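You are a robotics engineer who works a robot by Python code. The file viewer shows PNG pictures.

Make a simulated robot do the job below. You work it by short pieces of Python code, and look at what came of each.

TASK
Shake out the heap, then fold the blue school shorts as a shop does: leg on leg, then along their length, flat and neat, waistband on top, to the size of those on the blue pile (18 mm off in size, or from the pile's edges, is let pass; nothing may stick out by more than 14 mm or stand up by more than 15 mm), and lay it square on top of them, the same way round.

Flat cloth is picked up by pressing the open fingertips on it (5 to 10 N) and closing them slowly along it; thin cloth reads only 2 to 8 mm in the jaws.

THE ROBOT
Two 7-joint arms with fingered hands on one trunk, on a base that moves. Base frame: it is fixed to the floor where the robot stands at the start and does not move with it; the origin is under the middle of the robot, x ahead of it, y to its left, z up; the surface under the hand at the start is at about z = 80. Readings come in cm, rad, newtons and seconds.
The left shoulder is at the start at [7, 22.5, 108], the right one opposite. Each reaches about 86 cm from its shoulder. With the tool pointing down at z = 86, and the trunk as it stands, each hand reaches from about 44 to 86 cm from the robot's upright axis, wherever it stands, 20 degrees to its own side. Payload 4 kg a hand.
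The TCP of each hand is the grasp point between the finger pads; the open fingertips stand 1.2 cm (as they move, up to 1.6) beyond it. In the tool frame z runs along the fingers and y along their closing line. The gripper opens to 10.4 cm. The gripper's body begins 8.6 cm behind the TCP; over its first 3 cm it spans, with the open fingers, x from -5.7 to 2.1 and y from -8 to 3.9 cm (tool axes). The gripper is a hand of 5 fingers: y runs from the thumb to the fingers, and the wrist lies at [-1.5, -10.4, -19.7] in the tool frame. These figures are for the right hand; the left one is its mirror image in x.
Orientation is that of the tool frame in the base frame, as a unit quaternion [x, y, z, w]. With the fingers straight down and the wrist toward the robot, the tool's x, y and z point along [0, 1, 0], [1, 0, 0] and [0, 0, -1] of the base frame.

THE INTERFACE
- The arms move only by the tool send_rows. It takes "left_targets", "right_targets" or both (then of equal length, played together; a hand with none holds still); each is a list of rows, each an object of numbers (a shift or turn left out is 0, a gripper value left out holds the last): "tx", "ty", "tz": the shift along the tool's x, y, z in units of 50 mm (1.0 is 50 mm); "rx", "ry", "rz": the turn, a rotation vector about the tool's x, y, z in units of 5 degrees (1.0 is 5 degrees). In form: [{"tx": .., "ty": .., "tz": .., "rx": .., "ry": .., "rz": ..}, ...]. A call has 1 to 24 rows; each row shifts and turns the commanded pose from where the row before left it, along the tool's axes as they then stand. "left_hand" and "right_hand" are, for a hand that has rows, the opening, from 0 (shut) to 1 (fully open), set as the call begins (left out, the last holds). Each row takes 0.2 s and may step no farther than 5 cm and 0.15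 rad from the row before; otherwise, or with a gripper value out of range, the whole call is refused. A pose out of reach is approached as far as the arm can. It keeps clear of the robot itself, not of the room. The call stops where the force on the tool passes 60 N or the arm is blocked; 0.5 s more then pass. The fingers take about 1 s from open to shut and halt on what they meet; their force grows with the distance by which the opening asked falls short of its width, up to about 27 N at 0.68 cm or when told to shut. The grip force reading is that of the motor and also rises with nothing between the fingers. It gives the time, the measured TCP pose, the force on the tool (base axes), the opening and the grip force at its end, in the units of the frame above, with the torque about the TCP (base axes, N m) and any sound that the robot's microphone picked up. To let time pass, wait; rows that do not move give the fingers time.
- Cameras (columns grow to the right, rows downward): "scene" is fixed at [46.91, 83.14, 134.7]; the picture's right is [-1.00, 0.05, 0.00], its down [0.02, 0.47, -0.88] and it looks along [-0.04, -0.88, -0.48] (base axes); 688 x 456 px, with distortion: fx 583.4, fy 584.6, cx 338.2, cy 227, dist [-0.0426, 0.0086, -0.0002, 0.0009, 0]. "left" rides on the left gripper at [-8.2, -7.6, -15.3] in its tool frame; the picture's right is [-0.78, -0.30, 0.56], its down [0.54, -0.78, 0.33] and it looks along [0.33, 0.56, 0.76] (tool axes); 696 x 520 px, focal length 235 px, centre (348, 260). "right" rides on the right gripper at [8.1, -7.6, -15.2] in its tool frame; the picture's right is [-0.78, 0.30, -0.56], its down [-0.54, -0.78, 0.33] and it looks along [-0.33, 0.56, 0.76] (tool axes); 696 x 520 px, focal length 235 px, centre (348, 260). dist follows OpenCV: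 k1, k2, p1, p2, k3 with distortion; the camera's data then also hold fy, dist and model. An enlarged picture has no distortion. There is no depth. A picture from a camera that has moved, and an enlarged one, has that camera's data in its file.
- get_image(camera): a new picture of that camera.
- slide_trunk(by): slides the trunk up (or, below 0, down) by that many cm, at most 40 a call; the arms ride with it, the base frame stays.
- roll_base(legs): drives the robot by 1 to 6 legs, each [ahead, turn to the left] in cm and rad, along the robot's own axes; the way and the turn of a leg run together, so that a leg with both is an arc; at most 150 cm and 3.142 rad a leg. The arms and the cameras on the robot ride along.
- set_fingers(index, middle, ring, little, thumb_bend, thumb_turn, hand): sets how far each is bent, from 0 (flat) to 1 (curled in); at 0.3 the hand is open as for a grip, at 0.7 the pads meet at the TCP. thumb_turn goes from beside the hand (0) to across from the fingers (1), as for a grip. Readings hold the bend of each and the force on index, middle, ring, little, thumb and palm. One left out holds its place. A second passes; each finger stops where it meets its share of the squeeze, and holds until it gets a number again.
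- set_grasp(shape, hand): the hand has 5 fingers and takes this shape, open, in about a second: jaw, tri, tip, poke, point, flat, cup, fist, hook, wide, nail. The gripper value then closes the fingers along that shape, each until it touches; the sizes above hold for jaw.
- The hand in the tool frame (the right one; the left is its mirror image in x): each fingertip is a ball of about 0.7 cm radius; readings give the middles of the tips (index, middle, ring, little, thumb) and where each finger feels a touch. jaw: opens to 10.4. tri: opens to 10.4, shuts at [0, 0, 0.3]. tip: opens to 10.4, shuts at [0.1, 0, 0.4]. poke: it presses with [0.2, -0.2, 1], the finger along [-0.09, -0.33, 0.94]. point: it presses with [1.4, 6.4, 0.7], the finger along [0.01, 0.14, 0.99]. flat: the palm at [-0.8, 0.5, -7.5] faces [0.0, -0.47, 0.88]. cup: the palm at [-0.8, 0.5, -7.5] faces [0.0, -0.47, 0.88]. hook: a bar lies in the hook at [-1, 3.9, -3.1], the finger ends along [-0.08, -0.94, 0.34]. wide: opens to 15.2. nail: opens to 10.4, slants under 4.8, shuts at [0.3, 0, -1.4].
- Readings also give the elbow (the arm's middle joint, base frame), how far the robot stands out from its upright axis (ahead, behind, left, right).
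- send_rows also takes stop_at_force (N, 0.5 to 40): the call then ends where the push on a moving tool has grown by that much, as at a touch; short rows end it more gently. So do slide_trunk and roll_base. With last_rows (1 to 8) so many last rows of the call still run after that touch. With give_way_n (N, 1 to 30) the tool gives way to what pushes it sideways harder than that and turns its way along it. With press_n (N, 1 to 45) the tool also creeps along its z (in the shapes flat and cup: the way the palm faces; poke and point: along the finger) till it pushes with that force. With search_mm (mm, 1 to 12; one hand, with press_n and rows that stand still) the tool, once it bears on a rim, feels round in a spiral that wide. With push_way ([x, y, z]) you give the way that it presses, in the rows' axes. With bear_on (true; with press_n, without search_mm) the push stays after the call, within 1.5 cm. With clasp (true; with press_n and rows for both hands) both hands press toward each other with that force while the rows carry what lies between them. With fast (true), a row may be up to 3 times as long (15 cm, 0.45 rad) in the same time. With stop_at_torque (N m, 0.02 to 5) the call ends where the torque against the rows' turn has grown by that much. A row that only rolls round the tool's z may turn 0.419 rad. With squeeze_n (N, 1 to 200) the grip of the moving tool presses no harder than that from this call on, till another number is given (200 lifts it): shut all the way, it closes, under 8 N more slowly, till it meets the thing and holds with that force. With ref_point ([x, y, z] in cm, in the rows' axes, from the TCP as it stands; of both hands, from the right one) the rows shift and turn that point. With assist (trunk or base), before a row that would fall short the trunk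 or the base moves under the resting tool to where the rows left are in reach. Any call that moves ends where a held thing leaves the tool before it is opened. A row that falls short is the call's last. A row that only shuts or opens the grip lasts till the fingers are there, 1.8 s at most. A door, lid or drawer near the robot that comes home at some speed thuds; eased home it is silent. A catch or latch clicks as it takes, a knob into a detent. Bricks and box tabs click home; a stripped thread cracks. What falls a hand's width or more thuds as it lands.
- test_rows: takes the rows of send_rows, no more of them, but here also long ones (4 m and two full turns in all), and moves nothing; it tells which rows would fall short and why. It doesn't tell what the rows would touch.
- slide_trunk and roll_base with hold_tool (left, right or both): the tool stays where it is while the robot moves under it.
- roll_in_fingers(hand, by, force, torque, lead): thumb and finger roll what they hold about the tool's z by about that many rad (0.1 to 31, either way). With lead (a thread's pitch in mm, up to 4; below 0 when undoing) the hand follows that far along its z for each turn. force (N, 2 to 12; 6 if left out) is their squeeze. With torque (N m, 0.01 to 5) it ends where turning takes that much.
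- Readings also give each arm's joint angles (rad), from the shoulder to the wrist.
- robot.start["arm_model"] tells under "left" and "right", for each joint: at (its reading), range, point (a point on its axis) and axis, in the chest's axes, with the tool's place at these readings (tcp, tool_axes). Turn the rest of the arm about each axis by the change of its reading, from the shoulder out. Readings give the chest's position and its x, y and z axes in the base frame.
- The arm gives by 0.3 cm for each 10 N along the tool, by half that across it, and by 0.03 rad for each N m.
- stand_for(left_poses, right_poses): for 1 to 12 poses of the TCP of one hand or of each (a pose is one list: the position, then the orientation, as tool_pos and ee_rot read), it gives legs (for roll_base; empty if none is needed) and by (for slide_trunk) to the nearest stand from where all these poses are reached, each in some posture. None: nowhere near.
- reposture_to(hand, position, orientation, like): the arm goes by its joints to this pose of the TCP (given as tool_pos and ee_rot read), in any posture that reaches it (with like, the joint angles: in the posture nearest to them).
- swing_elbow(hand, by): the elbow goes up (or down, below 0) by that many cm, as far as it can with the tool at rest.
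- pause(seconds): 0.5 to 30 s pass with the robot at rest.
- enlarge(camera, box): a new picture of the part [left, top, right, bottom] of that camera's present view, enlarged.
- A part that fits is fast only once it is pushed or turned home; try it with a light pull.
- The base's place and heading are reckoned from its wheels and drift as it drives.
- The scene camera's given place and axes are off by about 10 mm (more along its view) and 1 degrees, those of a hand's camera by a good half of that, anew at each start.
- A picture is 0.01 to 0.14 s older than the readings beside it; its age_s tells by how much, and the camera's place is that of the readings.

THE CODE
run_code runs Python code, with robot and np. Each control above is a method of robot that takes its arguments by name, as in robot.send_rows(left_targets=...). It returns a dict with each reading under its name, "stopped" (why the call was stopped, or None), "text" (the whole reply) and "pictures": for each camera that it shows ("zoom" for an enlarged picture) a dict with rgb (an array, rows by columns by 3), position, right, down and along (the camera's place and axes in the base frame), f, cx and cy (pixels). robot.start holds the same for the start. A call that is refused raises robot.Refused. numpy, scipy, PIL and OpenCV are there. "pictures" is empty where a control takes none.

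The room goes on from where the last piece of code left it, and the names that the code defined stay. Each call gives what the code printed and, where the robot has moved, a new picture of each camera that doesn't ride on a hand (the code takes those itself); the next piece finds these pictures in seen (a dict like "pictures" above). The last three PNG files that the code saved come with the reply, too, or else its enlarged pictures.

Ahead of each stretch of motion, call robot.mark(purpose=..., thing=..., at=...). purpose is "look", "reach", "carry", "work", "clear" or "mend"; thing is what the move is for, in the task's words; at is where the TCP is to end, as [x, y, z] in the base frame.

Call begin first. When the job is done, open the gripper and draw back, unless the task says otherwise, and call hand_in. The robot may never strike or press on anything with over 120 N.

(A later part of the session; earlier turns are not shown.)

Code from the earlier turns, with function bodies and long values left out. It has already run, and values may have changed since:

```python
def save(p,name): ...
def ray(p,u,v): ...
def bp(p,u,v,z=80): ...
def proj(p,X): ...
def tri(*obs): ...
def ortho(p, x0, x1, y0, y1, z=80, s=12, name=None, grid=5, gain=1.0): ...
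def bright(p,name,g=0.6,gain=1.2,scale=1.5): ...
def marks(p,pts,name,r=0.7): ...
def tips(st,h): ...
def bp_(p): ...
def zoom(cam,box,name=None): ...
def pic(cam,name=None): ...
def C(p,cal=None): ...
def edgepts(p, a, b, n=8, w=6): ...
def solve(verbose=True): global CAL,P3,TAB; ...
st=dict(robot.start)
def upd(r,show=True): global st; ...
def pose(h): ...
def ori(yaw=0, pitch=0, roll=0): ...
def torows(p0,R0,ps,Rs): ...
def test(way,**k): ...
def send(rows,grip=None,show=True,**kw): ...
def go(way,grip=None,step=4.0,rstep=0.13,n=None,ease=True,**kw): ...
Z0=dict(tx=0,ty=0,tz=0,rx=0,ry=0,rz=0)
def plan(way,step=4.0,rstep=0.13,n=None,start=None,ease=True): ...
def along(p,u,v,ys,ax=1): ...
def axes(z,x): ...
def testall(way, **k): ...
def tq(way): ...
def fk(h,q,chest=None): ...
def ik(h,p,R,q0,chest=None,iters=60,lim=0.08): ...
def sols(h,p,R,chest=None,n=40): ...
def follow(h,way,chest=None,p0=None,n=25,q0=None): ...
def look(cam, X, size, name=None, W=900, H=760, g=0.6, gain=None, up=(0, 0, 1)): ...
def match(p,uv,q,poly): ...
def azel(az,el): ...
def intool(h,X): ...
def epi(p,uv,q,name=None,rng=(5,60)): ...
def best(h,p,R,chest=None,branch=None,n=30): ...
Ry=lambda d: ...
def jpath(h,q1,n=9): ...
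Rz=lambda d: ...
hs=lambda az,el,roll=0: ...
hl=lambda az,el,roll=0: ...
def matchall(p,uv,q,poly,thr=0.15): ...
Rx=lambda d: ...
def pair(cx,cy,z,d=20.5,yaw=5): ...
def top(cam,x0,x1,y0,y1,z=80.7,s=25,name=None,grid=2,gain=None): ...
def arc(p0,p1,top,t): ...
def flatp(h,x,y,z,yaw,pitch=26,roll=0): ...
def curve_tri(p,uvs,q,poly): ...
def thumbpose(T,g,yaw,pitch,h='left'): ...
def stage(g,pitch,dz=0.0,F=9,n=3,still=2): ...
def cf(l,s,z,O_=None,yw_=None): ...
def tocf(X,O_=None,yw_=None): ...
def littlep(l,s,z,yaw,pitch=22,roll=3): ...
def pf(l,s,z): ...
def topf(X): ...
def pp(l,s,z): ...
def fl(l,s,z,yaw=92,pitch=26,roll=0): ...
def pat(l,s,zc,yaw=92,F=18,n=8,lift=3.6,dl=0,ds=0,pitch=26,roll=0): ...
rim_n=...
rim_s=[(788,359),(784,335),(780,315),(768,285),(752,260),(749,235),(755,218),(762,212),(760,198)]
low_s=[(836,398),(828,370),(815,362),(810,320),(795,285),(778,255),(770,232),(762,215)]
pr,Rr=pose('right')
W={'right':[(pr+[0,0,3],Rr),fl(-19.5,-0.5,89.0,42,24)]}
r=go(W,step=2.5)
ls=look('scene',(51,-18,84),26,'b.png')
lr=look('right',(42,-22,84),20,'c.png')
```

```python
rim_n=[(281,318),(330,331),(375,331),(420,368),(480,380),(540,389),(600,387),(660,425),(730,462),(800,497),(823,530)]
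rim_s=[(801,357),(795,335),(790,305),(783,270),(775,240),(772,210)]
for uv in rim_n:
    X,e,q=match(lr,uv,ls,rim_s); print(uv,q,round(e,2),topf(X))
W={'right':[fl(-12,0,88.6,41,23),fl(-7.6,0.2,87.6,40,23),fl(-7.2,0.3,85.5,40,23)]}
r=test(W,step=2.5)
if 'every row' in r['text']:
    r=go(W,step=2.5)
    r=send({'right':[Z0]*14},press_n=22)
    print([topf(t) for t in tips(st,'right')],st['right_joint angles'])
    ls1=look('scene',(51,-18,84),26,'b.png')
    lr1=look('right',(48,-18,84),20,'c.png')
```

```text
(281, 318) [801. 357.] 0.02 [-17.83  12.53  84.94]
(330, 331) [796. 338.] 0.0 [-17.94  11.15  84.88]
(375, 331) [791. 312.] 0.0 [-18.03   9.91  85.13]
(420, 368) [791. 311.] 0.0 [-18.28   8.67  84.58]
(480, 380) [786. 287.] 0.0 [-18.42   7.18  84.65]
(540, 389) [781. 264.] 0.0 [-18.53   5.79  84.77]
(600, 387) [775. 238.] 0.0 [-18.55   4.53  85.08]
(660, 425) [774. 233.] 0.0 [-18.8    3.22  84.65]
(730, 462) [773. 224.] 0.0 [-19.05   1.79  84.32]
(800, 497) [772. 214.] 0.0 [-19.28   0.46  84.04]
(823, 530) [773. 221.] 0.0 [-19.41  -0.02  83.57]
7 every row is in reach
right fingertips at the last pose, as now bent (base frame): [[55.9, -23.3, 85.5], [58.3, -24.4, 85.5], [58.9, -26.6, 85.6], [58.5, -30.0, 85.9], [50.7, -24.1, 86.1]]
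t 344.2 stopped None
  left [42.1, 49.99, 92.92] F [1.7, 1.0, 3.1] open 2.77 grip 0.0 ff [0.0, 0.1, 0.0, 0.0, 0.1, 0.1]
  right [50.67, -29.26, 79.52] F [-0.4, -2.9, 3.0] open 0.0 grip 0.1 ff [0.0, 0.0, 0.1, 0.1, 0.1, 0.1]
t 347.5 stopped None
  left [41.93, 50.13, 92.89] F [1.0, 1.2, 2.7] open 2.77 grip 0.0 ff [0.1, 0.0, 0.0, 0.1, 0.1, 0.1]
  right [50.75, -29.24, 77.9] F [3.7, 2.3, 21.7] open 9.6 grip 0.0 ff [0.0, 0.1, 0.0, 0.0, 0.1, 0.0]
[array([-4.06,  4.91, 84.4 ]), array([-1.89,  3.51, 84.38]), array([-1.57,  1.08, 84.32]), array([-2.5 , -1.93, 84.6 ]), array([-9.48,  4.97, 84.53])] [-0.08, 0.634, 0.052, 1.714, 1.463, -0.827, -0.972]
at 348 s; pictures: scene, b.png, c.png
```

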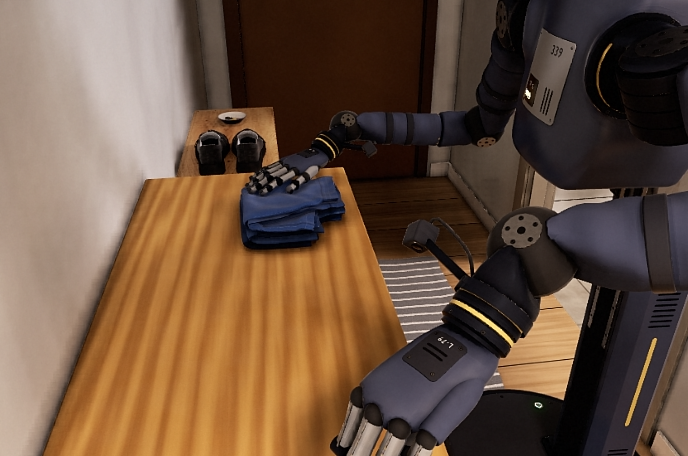

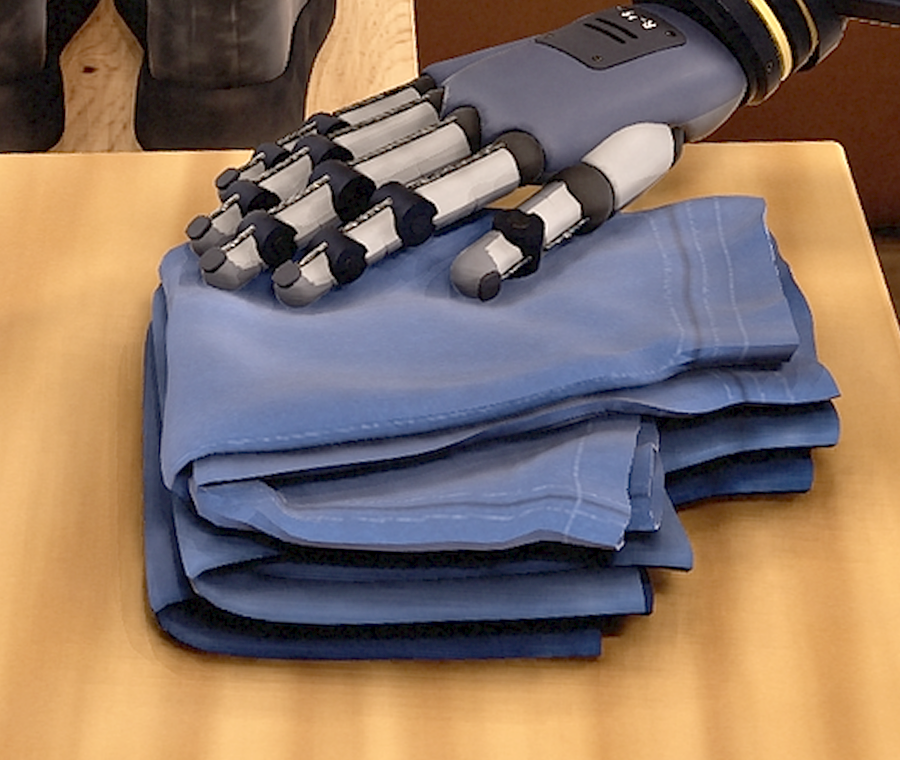

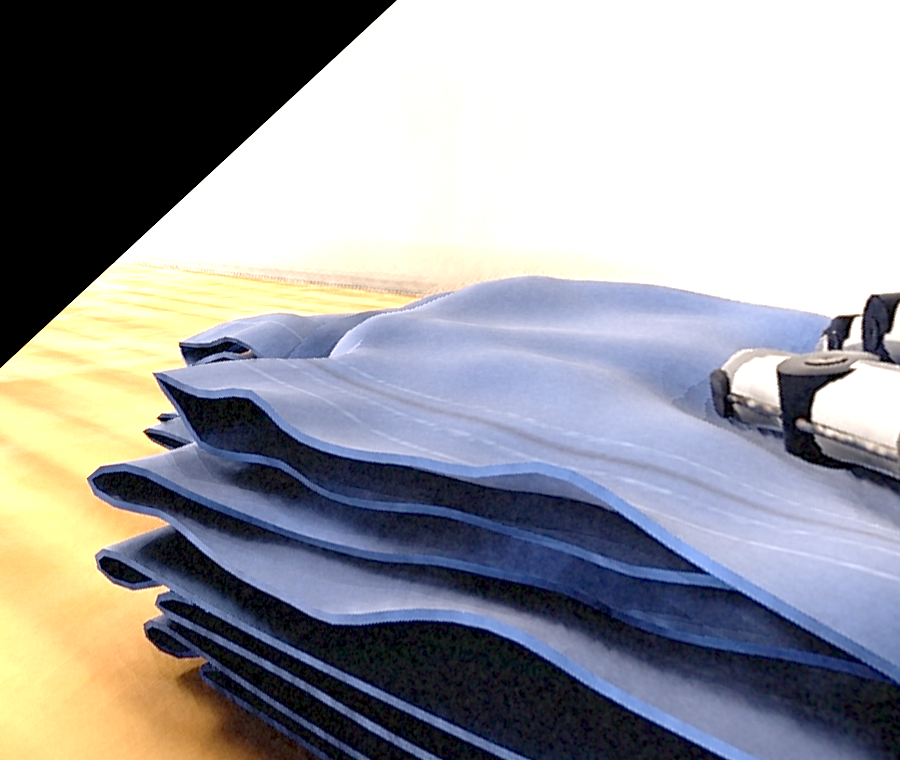

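```python
def along(p,u,v,ls_):
    o,d=ray(p,u,v); a=topf(o); b=topf(o+100*d); out=[]
    for l in ls_:
        t=(l-a[0])/(b[0]-a[0]); out.append((a+t*(b-a)).round(2).tolist())
    return out
print(topf(lr1['position']))
for uv in [(460,290),(520,277),(580,281),(660,288),(740,303),(810,314)]:
    print(uv,along(lr1,*uv,(-8,-5,-3,-1.5)))
look('scene',(56,-14,84),12,'b.png')
```

```text
[-26.17  -0.48  88.36]
(460, 290) [[-8.0, 13.31, 85.59], [-5.0, 15.59, 85.14], [-3.0, 17.11, 84.83], [-1.5, 18.25, 84.6]]
(520, 277) [[-8.0, 11.49, 86.04], [-5.0, 13.47, 85.66], [-3.0, 14.78, 85.41], [-1.5, 15.77, 85.22]]
(580, 281) [[-8.0, 9.83, 86.06], [-5.0, 11.54, 85.68], [-3.0, 12.67, 85.43], [-1.5, 13.52, 85.24]]
(660, 288) [[-8.0, 7.85, 86.04], [-5.0, 9.22, 85.66], [-3.0, 10.14, 85.41], [-1.5, 10.83, 85.22]]
(740, 303) [[-8.0, 6.07, 85.86], [-5.0, 7.15, 85.45], [-3.0, 7.87, 85.18], [-1.5, 8.41, 84.97]]
(810, 314) [[-8.0, 4.66, 85.76], [-5.0, 5.51, 85.34], [-3.0, 6.07, 85.05], [-1.5, 6.5, 84.84]]
at 348 s; pictures: b.png
```

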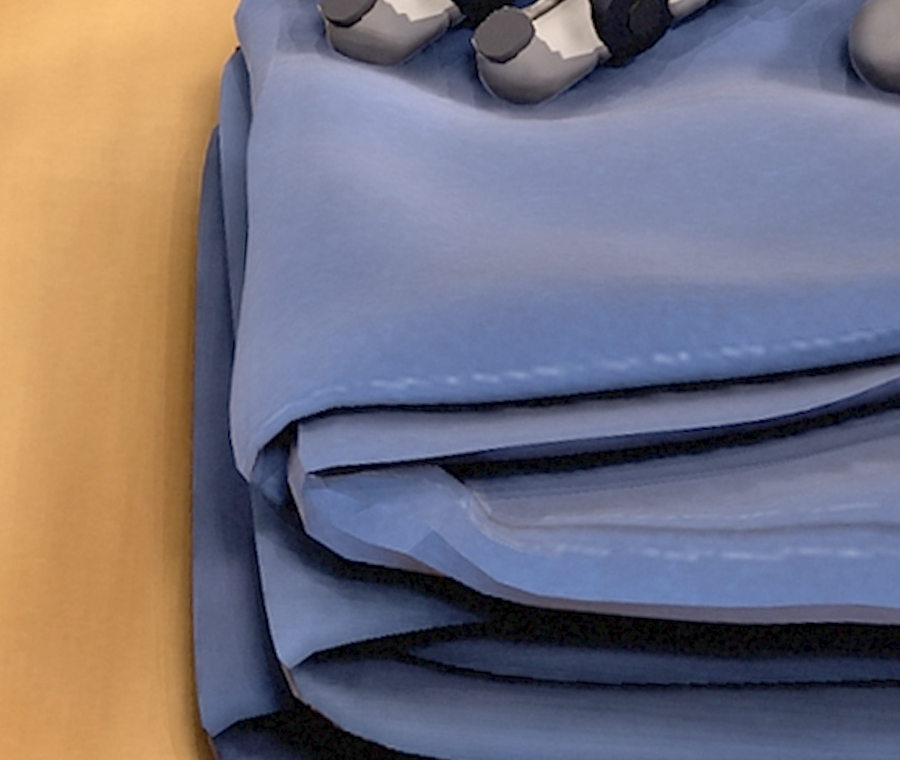

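```python
pr,Rr=pose('right')
W={'right':[(pr+[0,0,3.6],Rr),fl(-8,6,88.8,40,23),fl(-8.0,9.9,88,40,23),fl(-7.8,10.1,86.2,40,23)]}
robot.mark(purpose='work',thing='folded blue school shorts on the pile',at=[float(v) for v in fl(-7.8,10.1,83.8,40,23)[0]])
r=test(W,step=2.5)
if 'every row' in r['text']:
    r=go(W,step=2.5)
    r=send({'right':[Z0]*14},press_n=22)
    print([topf(t) for t in tips(st,'right')],st['right_joint angles'])
    ls1=look('scene',(51,-18,84),26,'b.png')
    lr1=look('right',(48,-14,84),20,'c.png')
```

```text
8 every row is in reach
right fingertips at the last pose, as now bent (base frame): [[53.9, -13.8, 84.2], [56.2, -14.8, 84.1], [56.9, -17.2, 84.1], [56.4, -20.3, 84.5], [48.6, -14.5, 84.9]]
t 349.6 stopped None
  left [42.05, 49.99, 92.95] F [1.3, 0.5, 1.8] open 2.77 grip 0.0 ff [0.0, 0.1, 0.0, 0.0, 0.0, 0.0]
  right [48.42, -19.91, 78.89] F [0.2, -4.0, 6.2] open 0.0 grip 0.0 ff [0.0, 0.1, 0.0, 0.0, 0.0, 0.1]
t 352.9 stopped None
  left [41.93, 50.08, 92.93] F [0.9, 0.3, 2.1] open 2.77 grip 0.1 ff [0.1, 0.1, 0.0, 0.1, 0.0, 0.1]
  right [48.59, -19.87, 78.19] F [3.3, -0.5, 21.9] open 9.6 grip 0.1 ff [0.0, 0.0, 0.1, 0.0, 0.0, 0.2]
[array([-4.47, 14.6 , 84.29]), array([-2.26, 13.15, 84.28]), array([-2.01, 10.93, 84.33]), array([-3.14,  7.73, 84.56]), array([-9.91, 14.7 , 84.69])] [-0.096, 0.581, -0.127, 1.934, 1.068, -0.752, -0.588]
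at 353 s; pictures: scene, b.png, c.png
```

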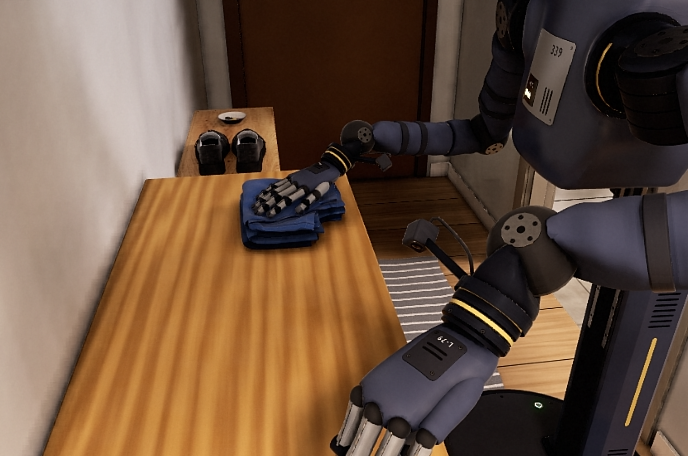

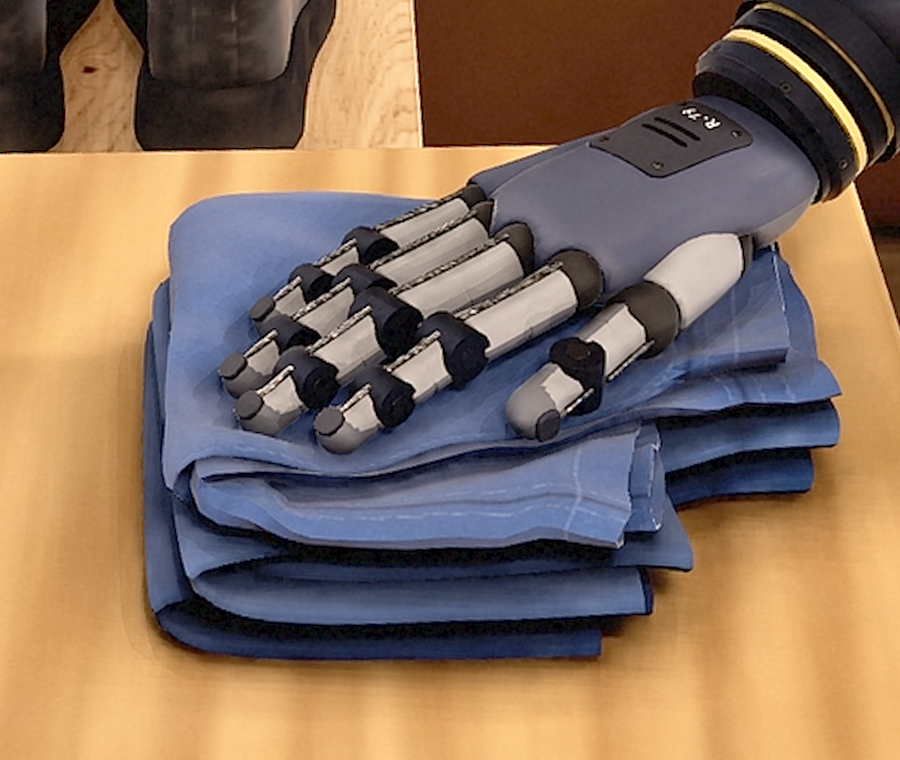

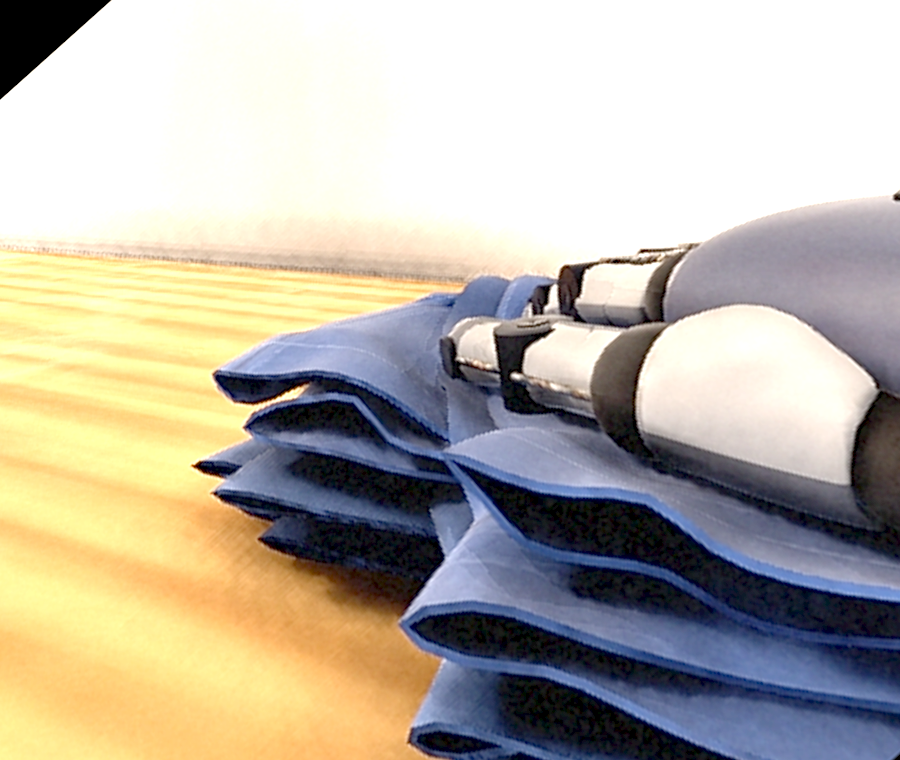

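```python
pr,Rr=pose('right')
W={'right':[(pr+[0,0,3.6],Rr),fl(-14,8.8,90,40,23),fl(-21,7.2,89.2,40,23)]}
robot.mark(purpose='work',thing='waistband of the folded blue school shorts',at=[float(v) for v in fl(-21.3,7.3,83.3,40,23)[0]])
r=test(W,step=3)
if 'every row' in r['text']:
    r=go(W,step=3)
    print(st['right_joint angles'],st['right_elbow'])
    ls=look('scene',(51,-18,84),26,'b.png')
    lr=look('right',(48,-17,84),24,'c.png')
    print(topf(lr['position']))
```

```text
8 every row is in reach
right fingertips at the last pose, as now bent (base frame): [[41.5, -18.6, 88.1], [43.8, -19.6, 87.9], [44.6, -21.9, 88.0], [44.0, -25.2, 88.3], [36.2, -19.3, 88.9]]
t 355.0 stopped None
  left [42.09, 50.0, 92.92] F [0.9, 0.5, 1.9] open 2.77 grip 0.0 ff [0.1, 0.0, 0.0, 0.1, 0.0, 0.1]
  right [35.91, -24.75, 82.55] F [0.2, -1.6, 0.4] open 9.6 grip 0.1 ff [0.1, 0.1, 0.0, 0.0, 0.0, 0.0]
[-0.613, 0.724, 0.262, 2.306, 1.223, -0.791, -0.565] [-5.4, -44.8, 96.0]
[-38.88   6.55  94.77]
at 355 s; pictures: scene, b.png, c.png
```

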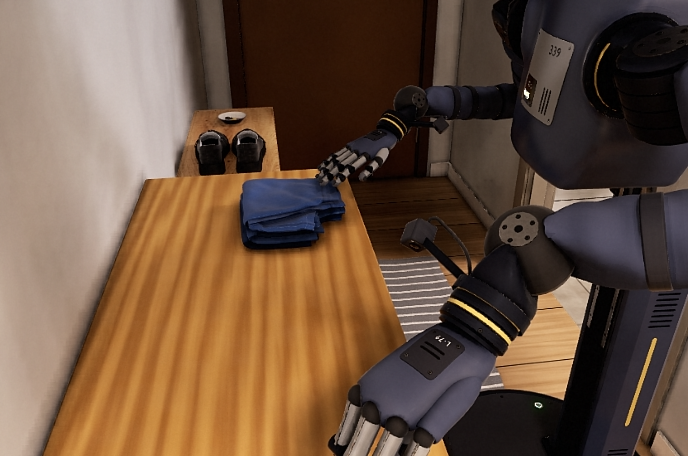

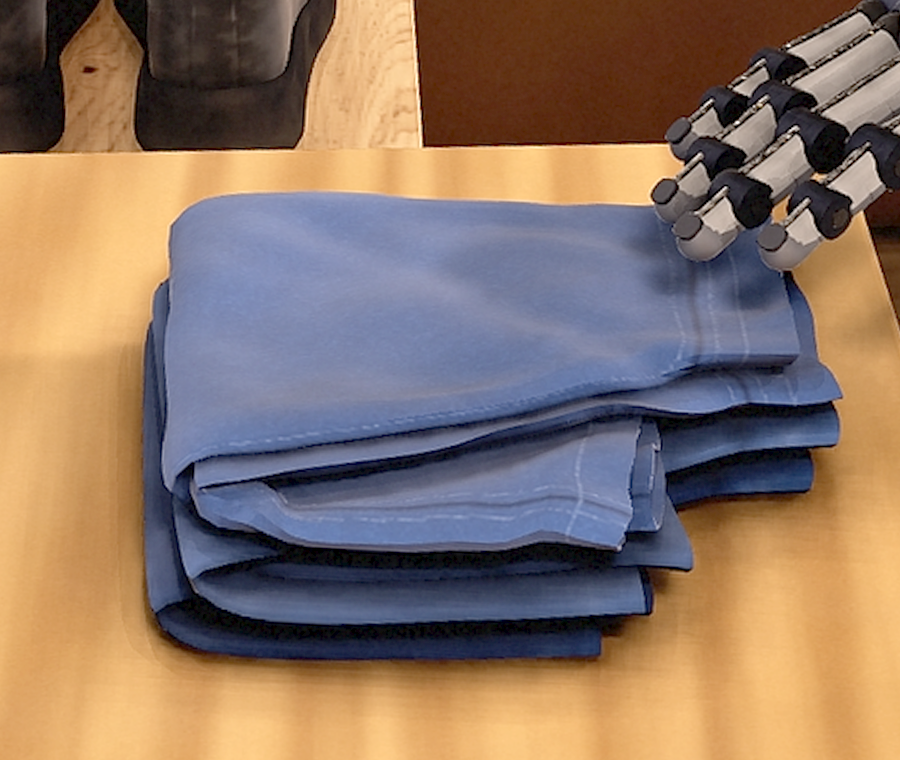

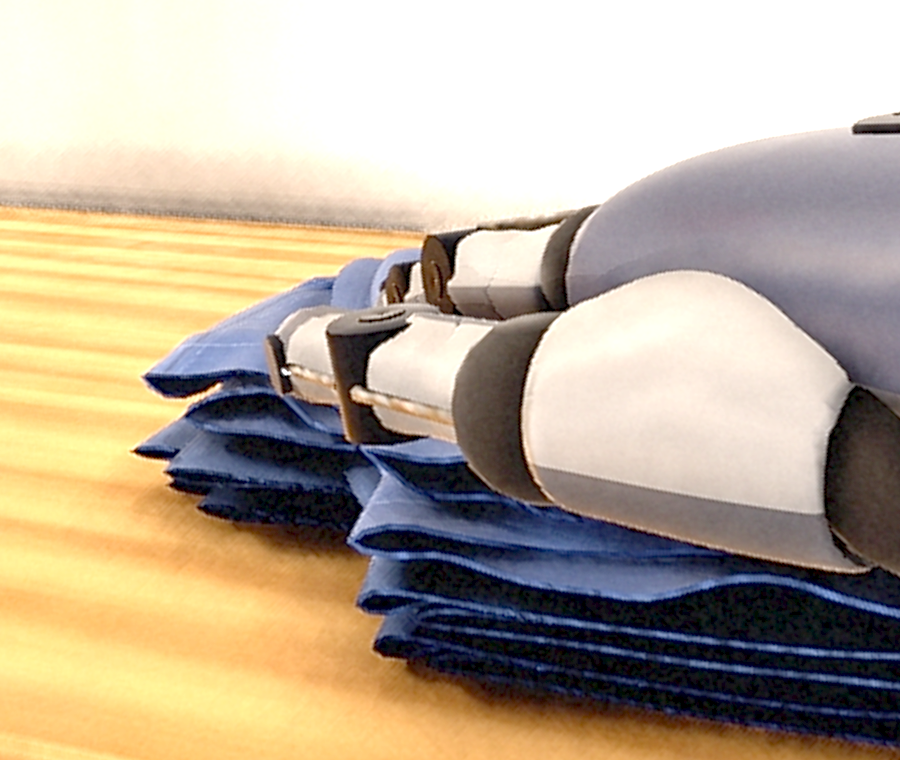

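```python
W={'right':[fl(-20.9,7.0,86.3,40,23),fl(-21.3,7.0,84.0,40,23)]}
r=test(W,step=2)
if 'every row' in r['text']:
    r=go(W,step=2)
    r=send({'right':[Z0]*12},press_n=20)
    print([topf(t) for t in tips(st,'right')])
    pr,Rr=pose('right')
    W={'right':[(pr+[0,0,3.2],Rr),fl(-20.5,1,89.3,42,23),fl(-20,-9,90,46,22)]}
    robot.mark(purpose='clear',thing='folded blue school shorts on the pile',at=[float(v) for v in W['right'][-1][0]])
    r=test(W,step=3)
    if 'every row' in r['text']:
        r=go(W,step=3)
        print(st['right_joint angles'],st['right_elbow'])
        ls=look('scene',(51,-18,84),26,'b.png')
        lr=look('right',(50,-19,84),28,'c.png')
        print(topf(lr['position']))
        top('scene',36,66,-35,-3,z=84.7,s=26,name='d.png',grid=2)
```

```text
4 every row is in reach
right fingertips at the last pose, as now bent (base frame): [[41.0, -18.9, 84.0], [43.4, -19.9, 84.0], [44.0, -22.3, 84.1], [43.6, -25.5, 84.5], [35.7, -19.7, 84.6]]
t 356.3 stopped None
  left [42.08, 50.01, 92.91] F [1.1, 0.5, 2.7] open 2.77 grip 0.1 ff [0.0, 0.1, 0.1, 0.1, 0.0, 0.0]
  right [35.73, -24.79, 78.21] F [2.6, -2.0, 4.0] open 0.0 grip 0.1 ff [0.1, 0.0, 0.0, 0.1, 0.0, 0.1]
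t 359.2 stopped None
  left [41.99, 50.09, 92.89] F [1.7, 1.2, 2.7] open 2.77 grip 0.0 ff [0.0, 0.0, 0.1, 0.1, 0.0, 0.1]
  right [35.96, -24.71, 77.6] F [1.8, -0.2, 20.5] open 9.6 grip 0.0 ff [0.0, 0.0, 0.1, 0.0, 0.0, 0.1]
[array([-17.9 ,  11.62,  84.14]), array([-15.78,  10.15,  84.1 ]), array([-15.48,   7.83,  84.06]), array([-16.53,   4.61,  84.06]), array([-23.31,  11.66,  84.2 ])]
9 every row is in reach
right fingertips at the last pose, as now bent (base frame): [[44.5, -34.1, 88.7], [47.0, -34.9, 88.5], [48.0, -37.1, 88.6], [47.8, -40.4, 88.8], [39.4, -35.5, 89.5]]
t 361.5 stopped None
  left [42.08, 49.99, 92.93] F [0.6, 0.5, 2.5] open 2.77 grip 0.2 ff [0.0, 0.0, 0.0, 0.0, 0.1, 0.0]
  right [39.63, -40.88, 83.27] F [-1.7, 0.8, 0.7] open 0.0 grip 0.0 ff [0.1, 0.0, 0.0, 0.1, 0.0, 0.1]
[-0.517, 0.922, 0.483, 1.799, 1.861, -1.049, -1.134] [-0.9, -49.3, 99.4]
[-37.48 -11.57  95.66]
at 361 s; pictures: scene, b.png, c.png, d.png
```

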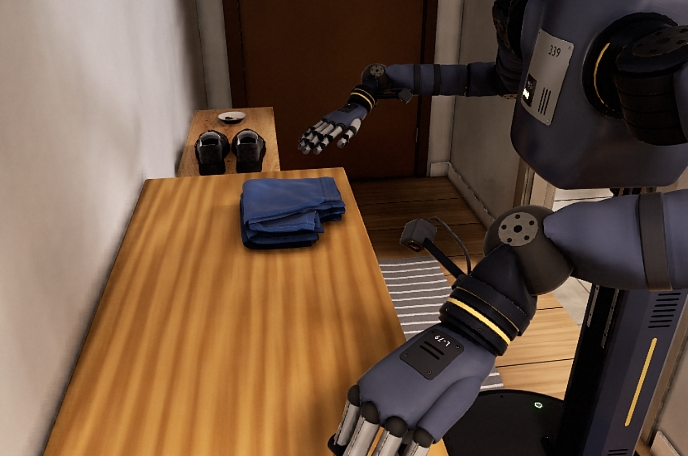

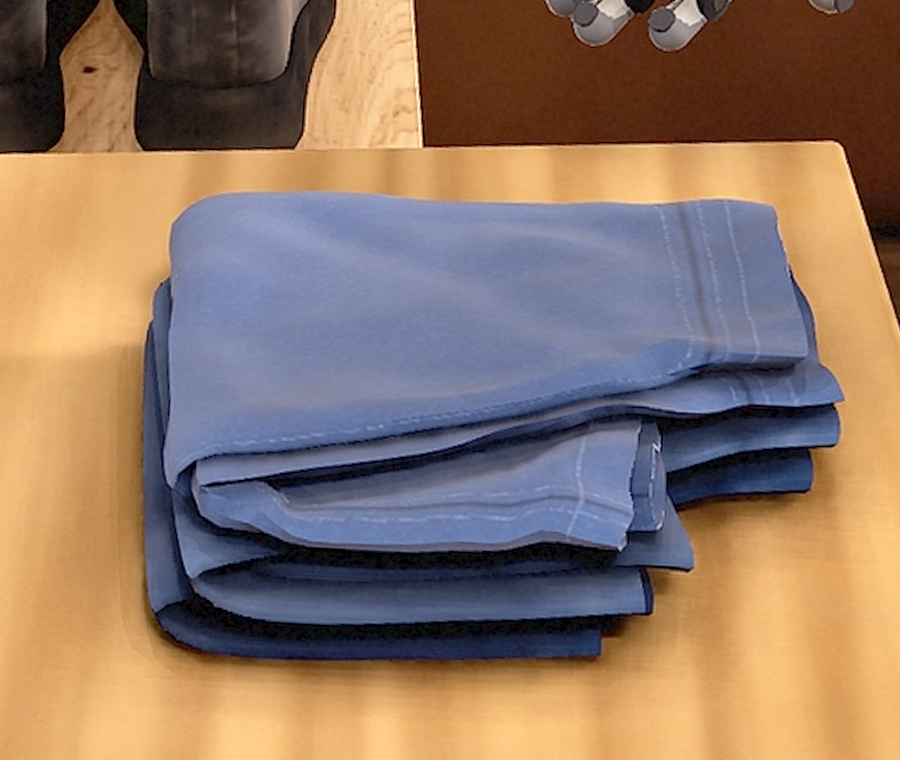

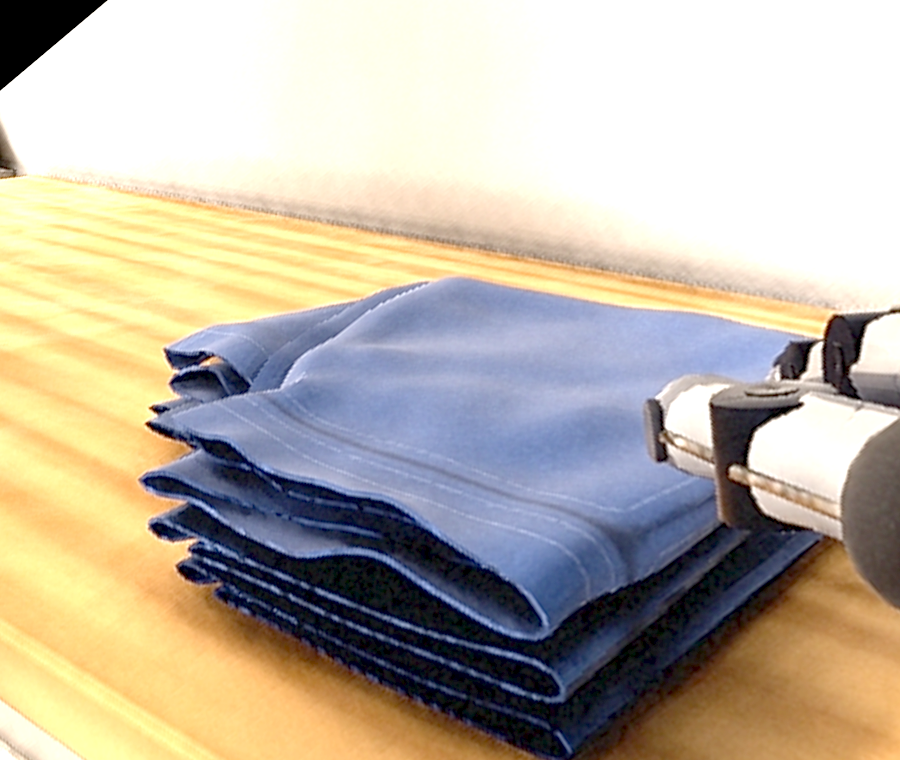

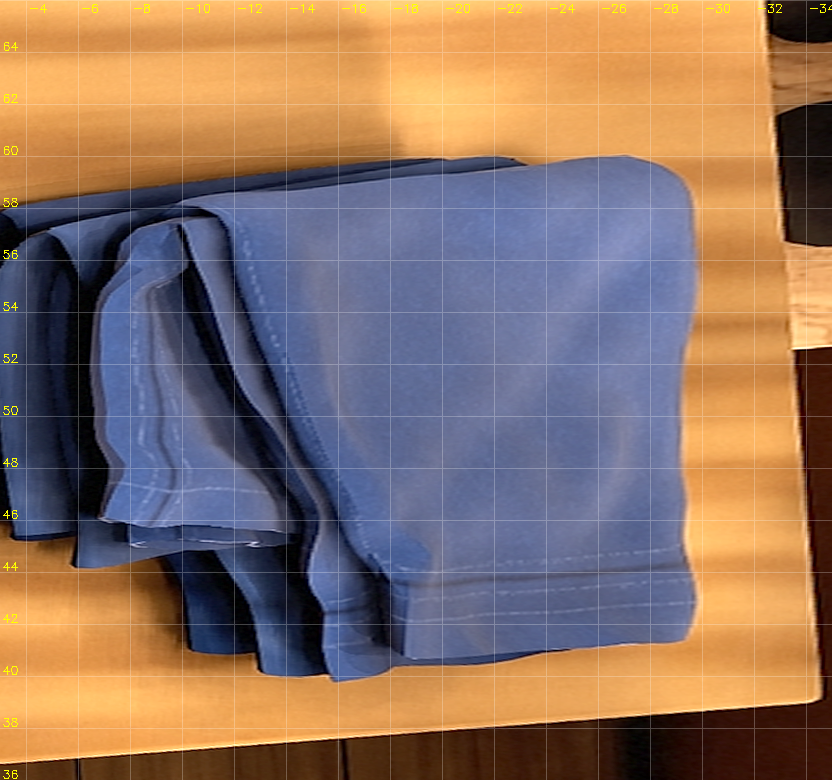

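```python
for n,o in dict(band_outerL=((ls,807,357),(lr,147,423)),band_innerL=((ls,843,399),(lr,139,480)),pile_bandL=((ls,838,440),(lr,148,525)),hem_top=((ls,622,548),(lr,164,350)),hem_bot=((ls,658,530),(lr,170,381)),
                bandR=((ls,777,220),(lr,548,632))).items():
    X,e=tri(*o); print(n,e,topf(X))
print('pile bandR',topf(bp(lr,565,693,82.1)))
fold_s=[(166,470),(170,440),(170,380),(171,320),(170,260),(172,230),(190,203),(225,193)]
for uv in [(455,277),(520,289),(600,304),(700,314),(790,333)]:
    print('far silhouette',uv,along(lr,*uv,(-3,-1.5)))
seam_s=[(190,468),(240,457),(330,443),(420,425),(500,407),(570,392),(620,388),(660,380)]
for uv in [(425,284),(380,305),(340,333),(300,355),(285,380)]:
    X,e,q=match(lr,uv,ls,seam_s); print('top side edge',uv,round(e,2),topf(X))
rim_s=[(807,357),(803,330),(796,295),(787,265),(779,235),(776,210)]
for uv in [(230,442),(290,478),(380,500),(440,535),(500,575)]:
    X,e,q=match(lr,uv,ls,rim_s); print('rim',uv,round(e,2),topf(X))
print('fold edge',[topf(bp(ls,u,v,84.2)) for u,v in fold_s[:6]])
print('right edge',[topf(bp(ls,u,v,84.9)) for u,v in [(225,193),(330,192),(430,200),(550,203),(650,204),(740,200)]])
```

```text
band_outerL [0.33, 0.33] [-18.22  12.82  84.87]
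band_innerL [0.07, 0.07] [-19.18  12.49  83.47]
pile_bandL [0.04, 0.04] [-19.07  12.45  82.15]
hem_top [0.01, 0.01] [-11.41  20.8   83.62]
hem_bot [0.01, 0.01] [-12.67  19.06  83.16]
bandR [0.05, 0.05] [-19.55  -0.27  83.53]
pile bandR [-19.17  -0.52  82.1 ]
far silhouette (455, 277) [[-3.0, 14.49, 85.54], [-1.5, 15.63, 85.1]]
far silhouette (520, 289) [[-3.0, 11.63, 85.52], [-1.5, 12.64, 85.08]]
far silhouette (600, 304) [[-3.0, 8.38, 85.48], [-1.5, 9.25, 85.04]]
far silhouette (700, 314) [[-3.0, 4.72, 85.73], [-1.5, 5.42, 85.29]]
far silhouette (790, 333) [[-3.0, 1.71, 85.61], [-1.5, 2.29, 85.17]]
top side edge (425, 284) 0.0 [-2.18 16.55 84.83]
top side edge (380, 305) 0.0 [-5.85 15.67 84.89]
top side edge (340, 333) 0.0 [-9.36 14.4  84.87]
top side edge (300, 355) 0.0 [-11.91  13.74  84.85]
top side edge (285, 380) 0.0 [-13.4   12.92  84.59]
rim (230, 442) 0.0 [-18.33   9.95  84.82]
rim (290, 478) 0.0 [-18.64   7.57  84.56]
rim (380, 500) 0.0 [-18.77   4.66  84.81]
rim (440, 535) 0.0 [-19.     2.79  84.58]
rim (500, 575) 0.0 [-19.29   1.03  84.3 ]
fold edge [array([ 0.55, 16.05, 84.2 ]), array([ 0.36, 14.26, 84.2 ]), array([ 0.19, 10.49, 84.2 ]), array([-0.02,  6.49, 84.2 ]), array([-0.19,  2.2 , 84.2 ]), array([-0.36, -0.04, 84.2 ])]
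right edge [array([-2.09, -1.13, 84.9 ]), array([-5.38, -0.84, 84.9 ]), array([-8.44,  0.12, 84.9 ]), array([-12.14,   0.77,  84.9 ]), array([-15.23,   1.19,  84.9 ]), array([-18.08,   1.19,  84.9 ])]
at 361 s; pictures: none, as the robot has not moved
```

```python
W={'right':[fl(-23,-16,99,46,16)],'left':[pose('left')]}
robot.mark(purpose='clear',thing='folded blue school shorts on the pile',at=[float(v) for v in W['right'][-1][0]])
r=test(W,step=3)
if 'every row' in r['text']:
    r=go(W,grip={'left':1.0,'right':1.0},step=3)
    print(tips(st,'right').round(1))
    look('scene',(51,-18,84),30,'b.png')
```

```text
6 every row is in reach
left fingertips at the last pose, as now bent (base frame): [[44.0, 50.6, 93.0], [43.1, 52.0, 93.1], [42.1, 53.4, 93.4], [41.2, 54.4, 94.7], [40.5, 48.8, 92.2]]
right fingertips at the last pose, as now bent (base frame): [[42.2, -41.6, 98.3], [44.6, -42.4, 98.2], [45.6, -44.6, 98.4], [45.5, -47.9, 99.0], [37.1, -42.9, 99.4]]
t 363.1 stopped None
  left [42.09, 49.99, 92.91] F [0.5, 0.9, 2.4] open 9.77 grip 0.0 ff [0.0, 0.1, 0.0, 0.1, 0.0, 0.0]
  right [37.16, -48.61, 93.42] F [0.7, -0.2, -1.2] open 0.0 grip 0.2 ff [0.0, 0.1, 0.0, 0.1, 0.1, 0.1]
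[[ 42.2 -41.6  98.3]
 [ 44.6 -42.4  98.3]
 [ 45.5 -44.6  98.5]
 [ 45.5 -47.9  99.1]
 [ 37.  -42.9  99.5]]
at 363 s; pictures: scene, b.png
```

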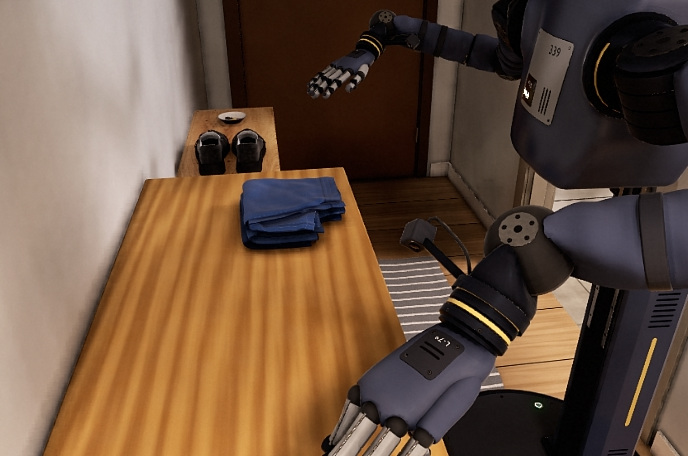

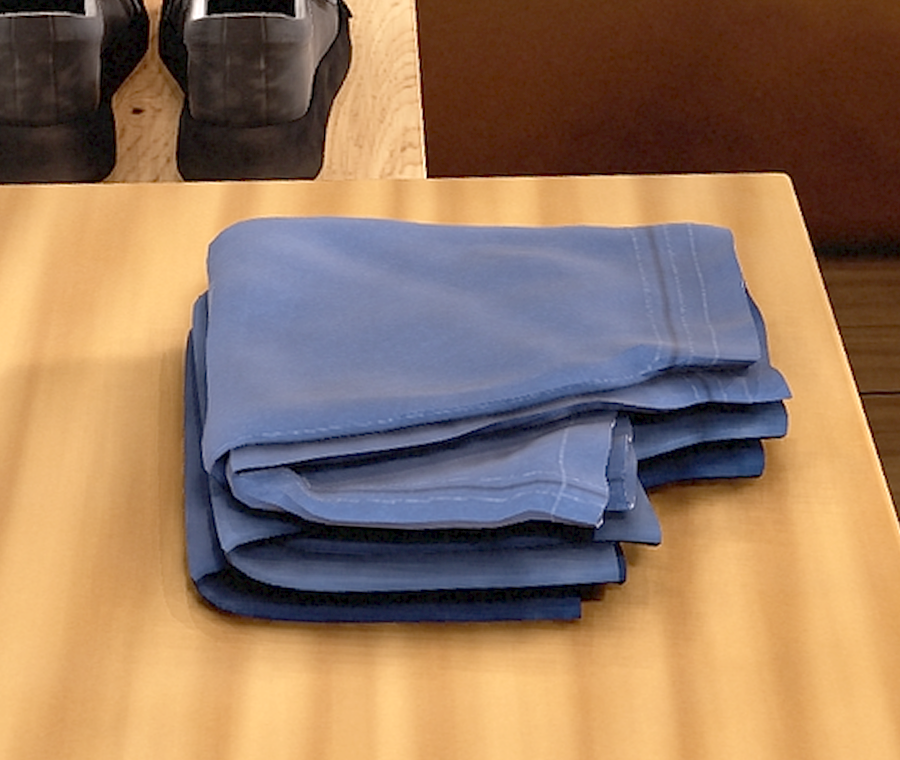

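Request:
hand_in()

```text
Handed in.
```

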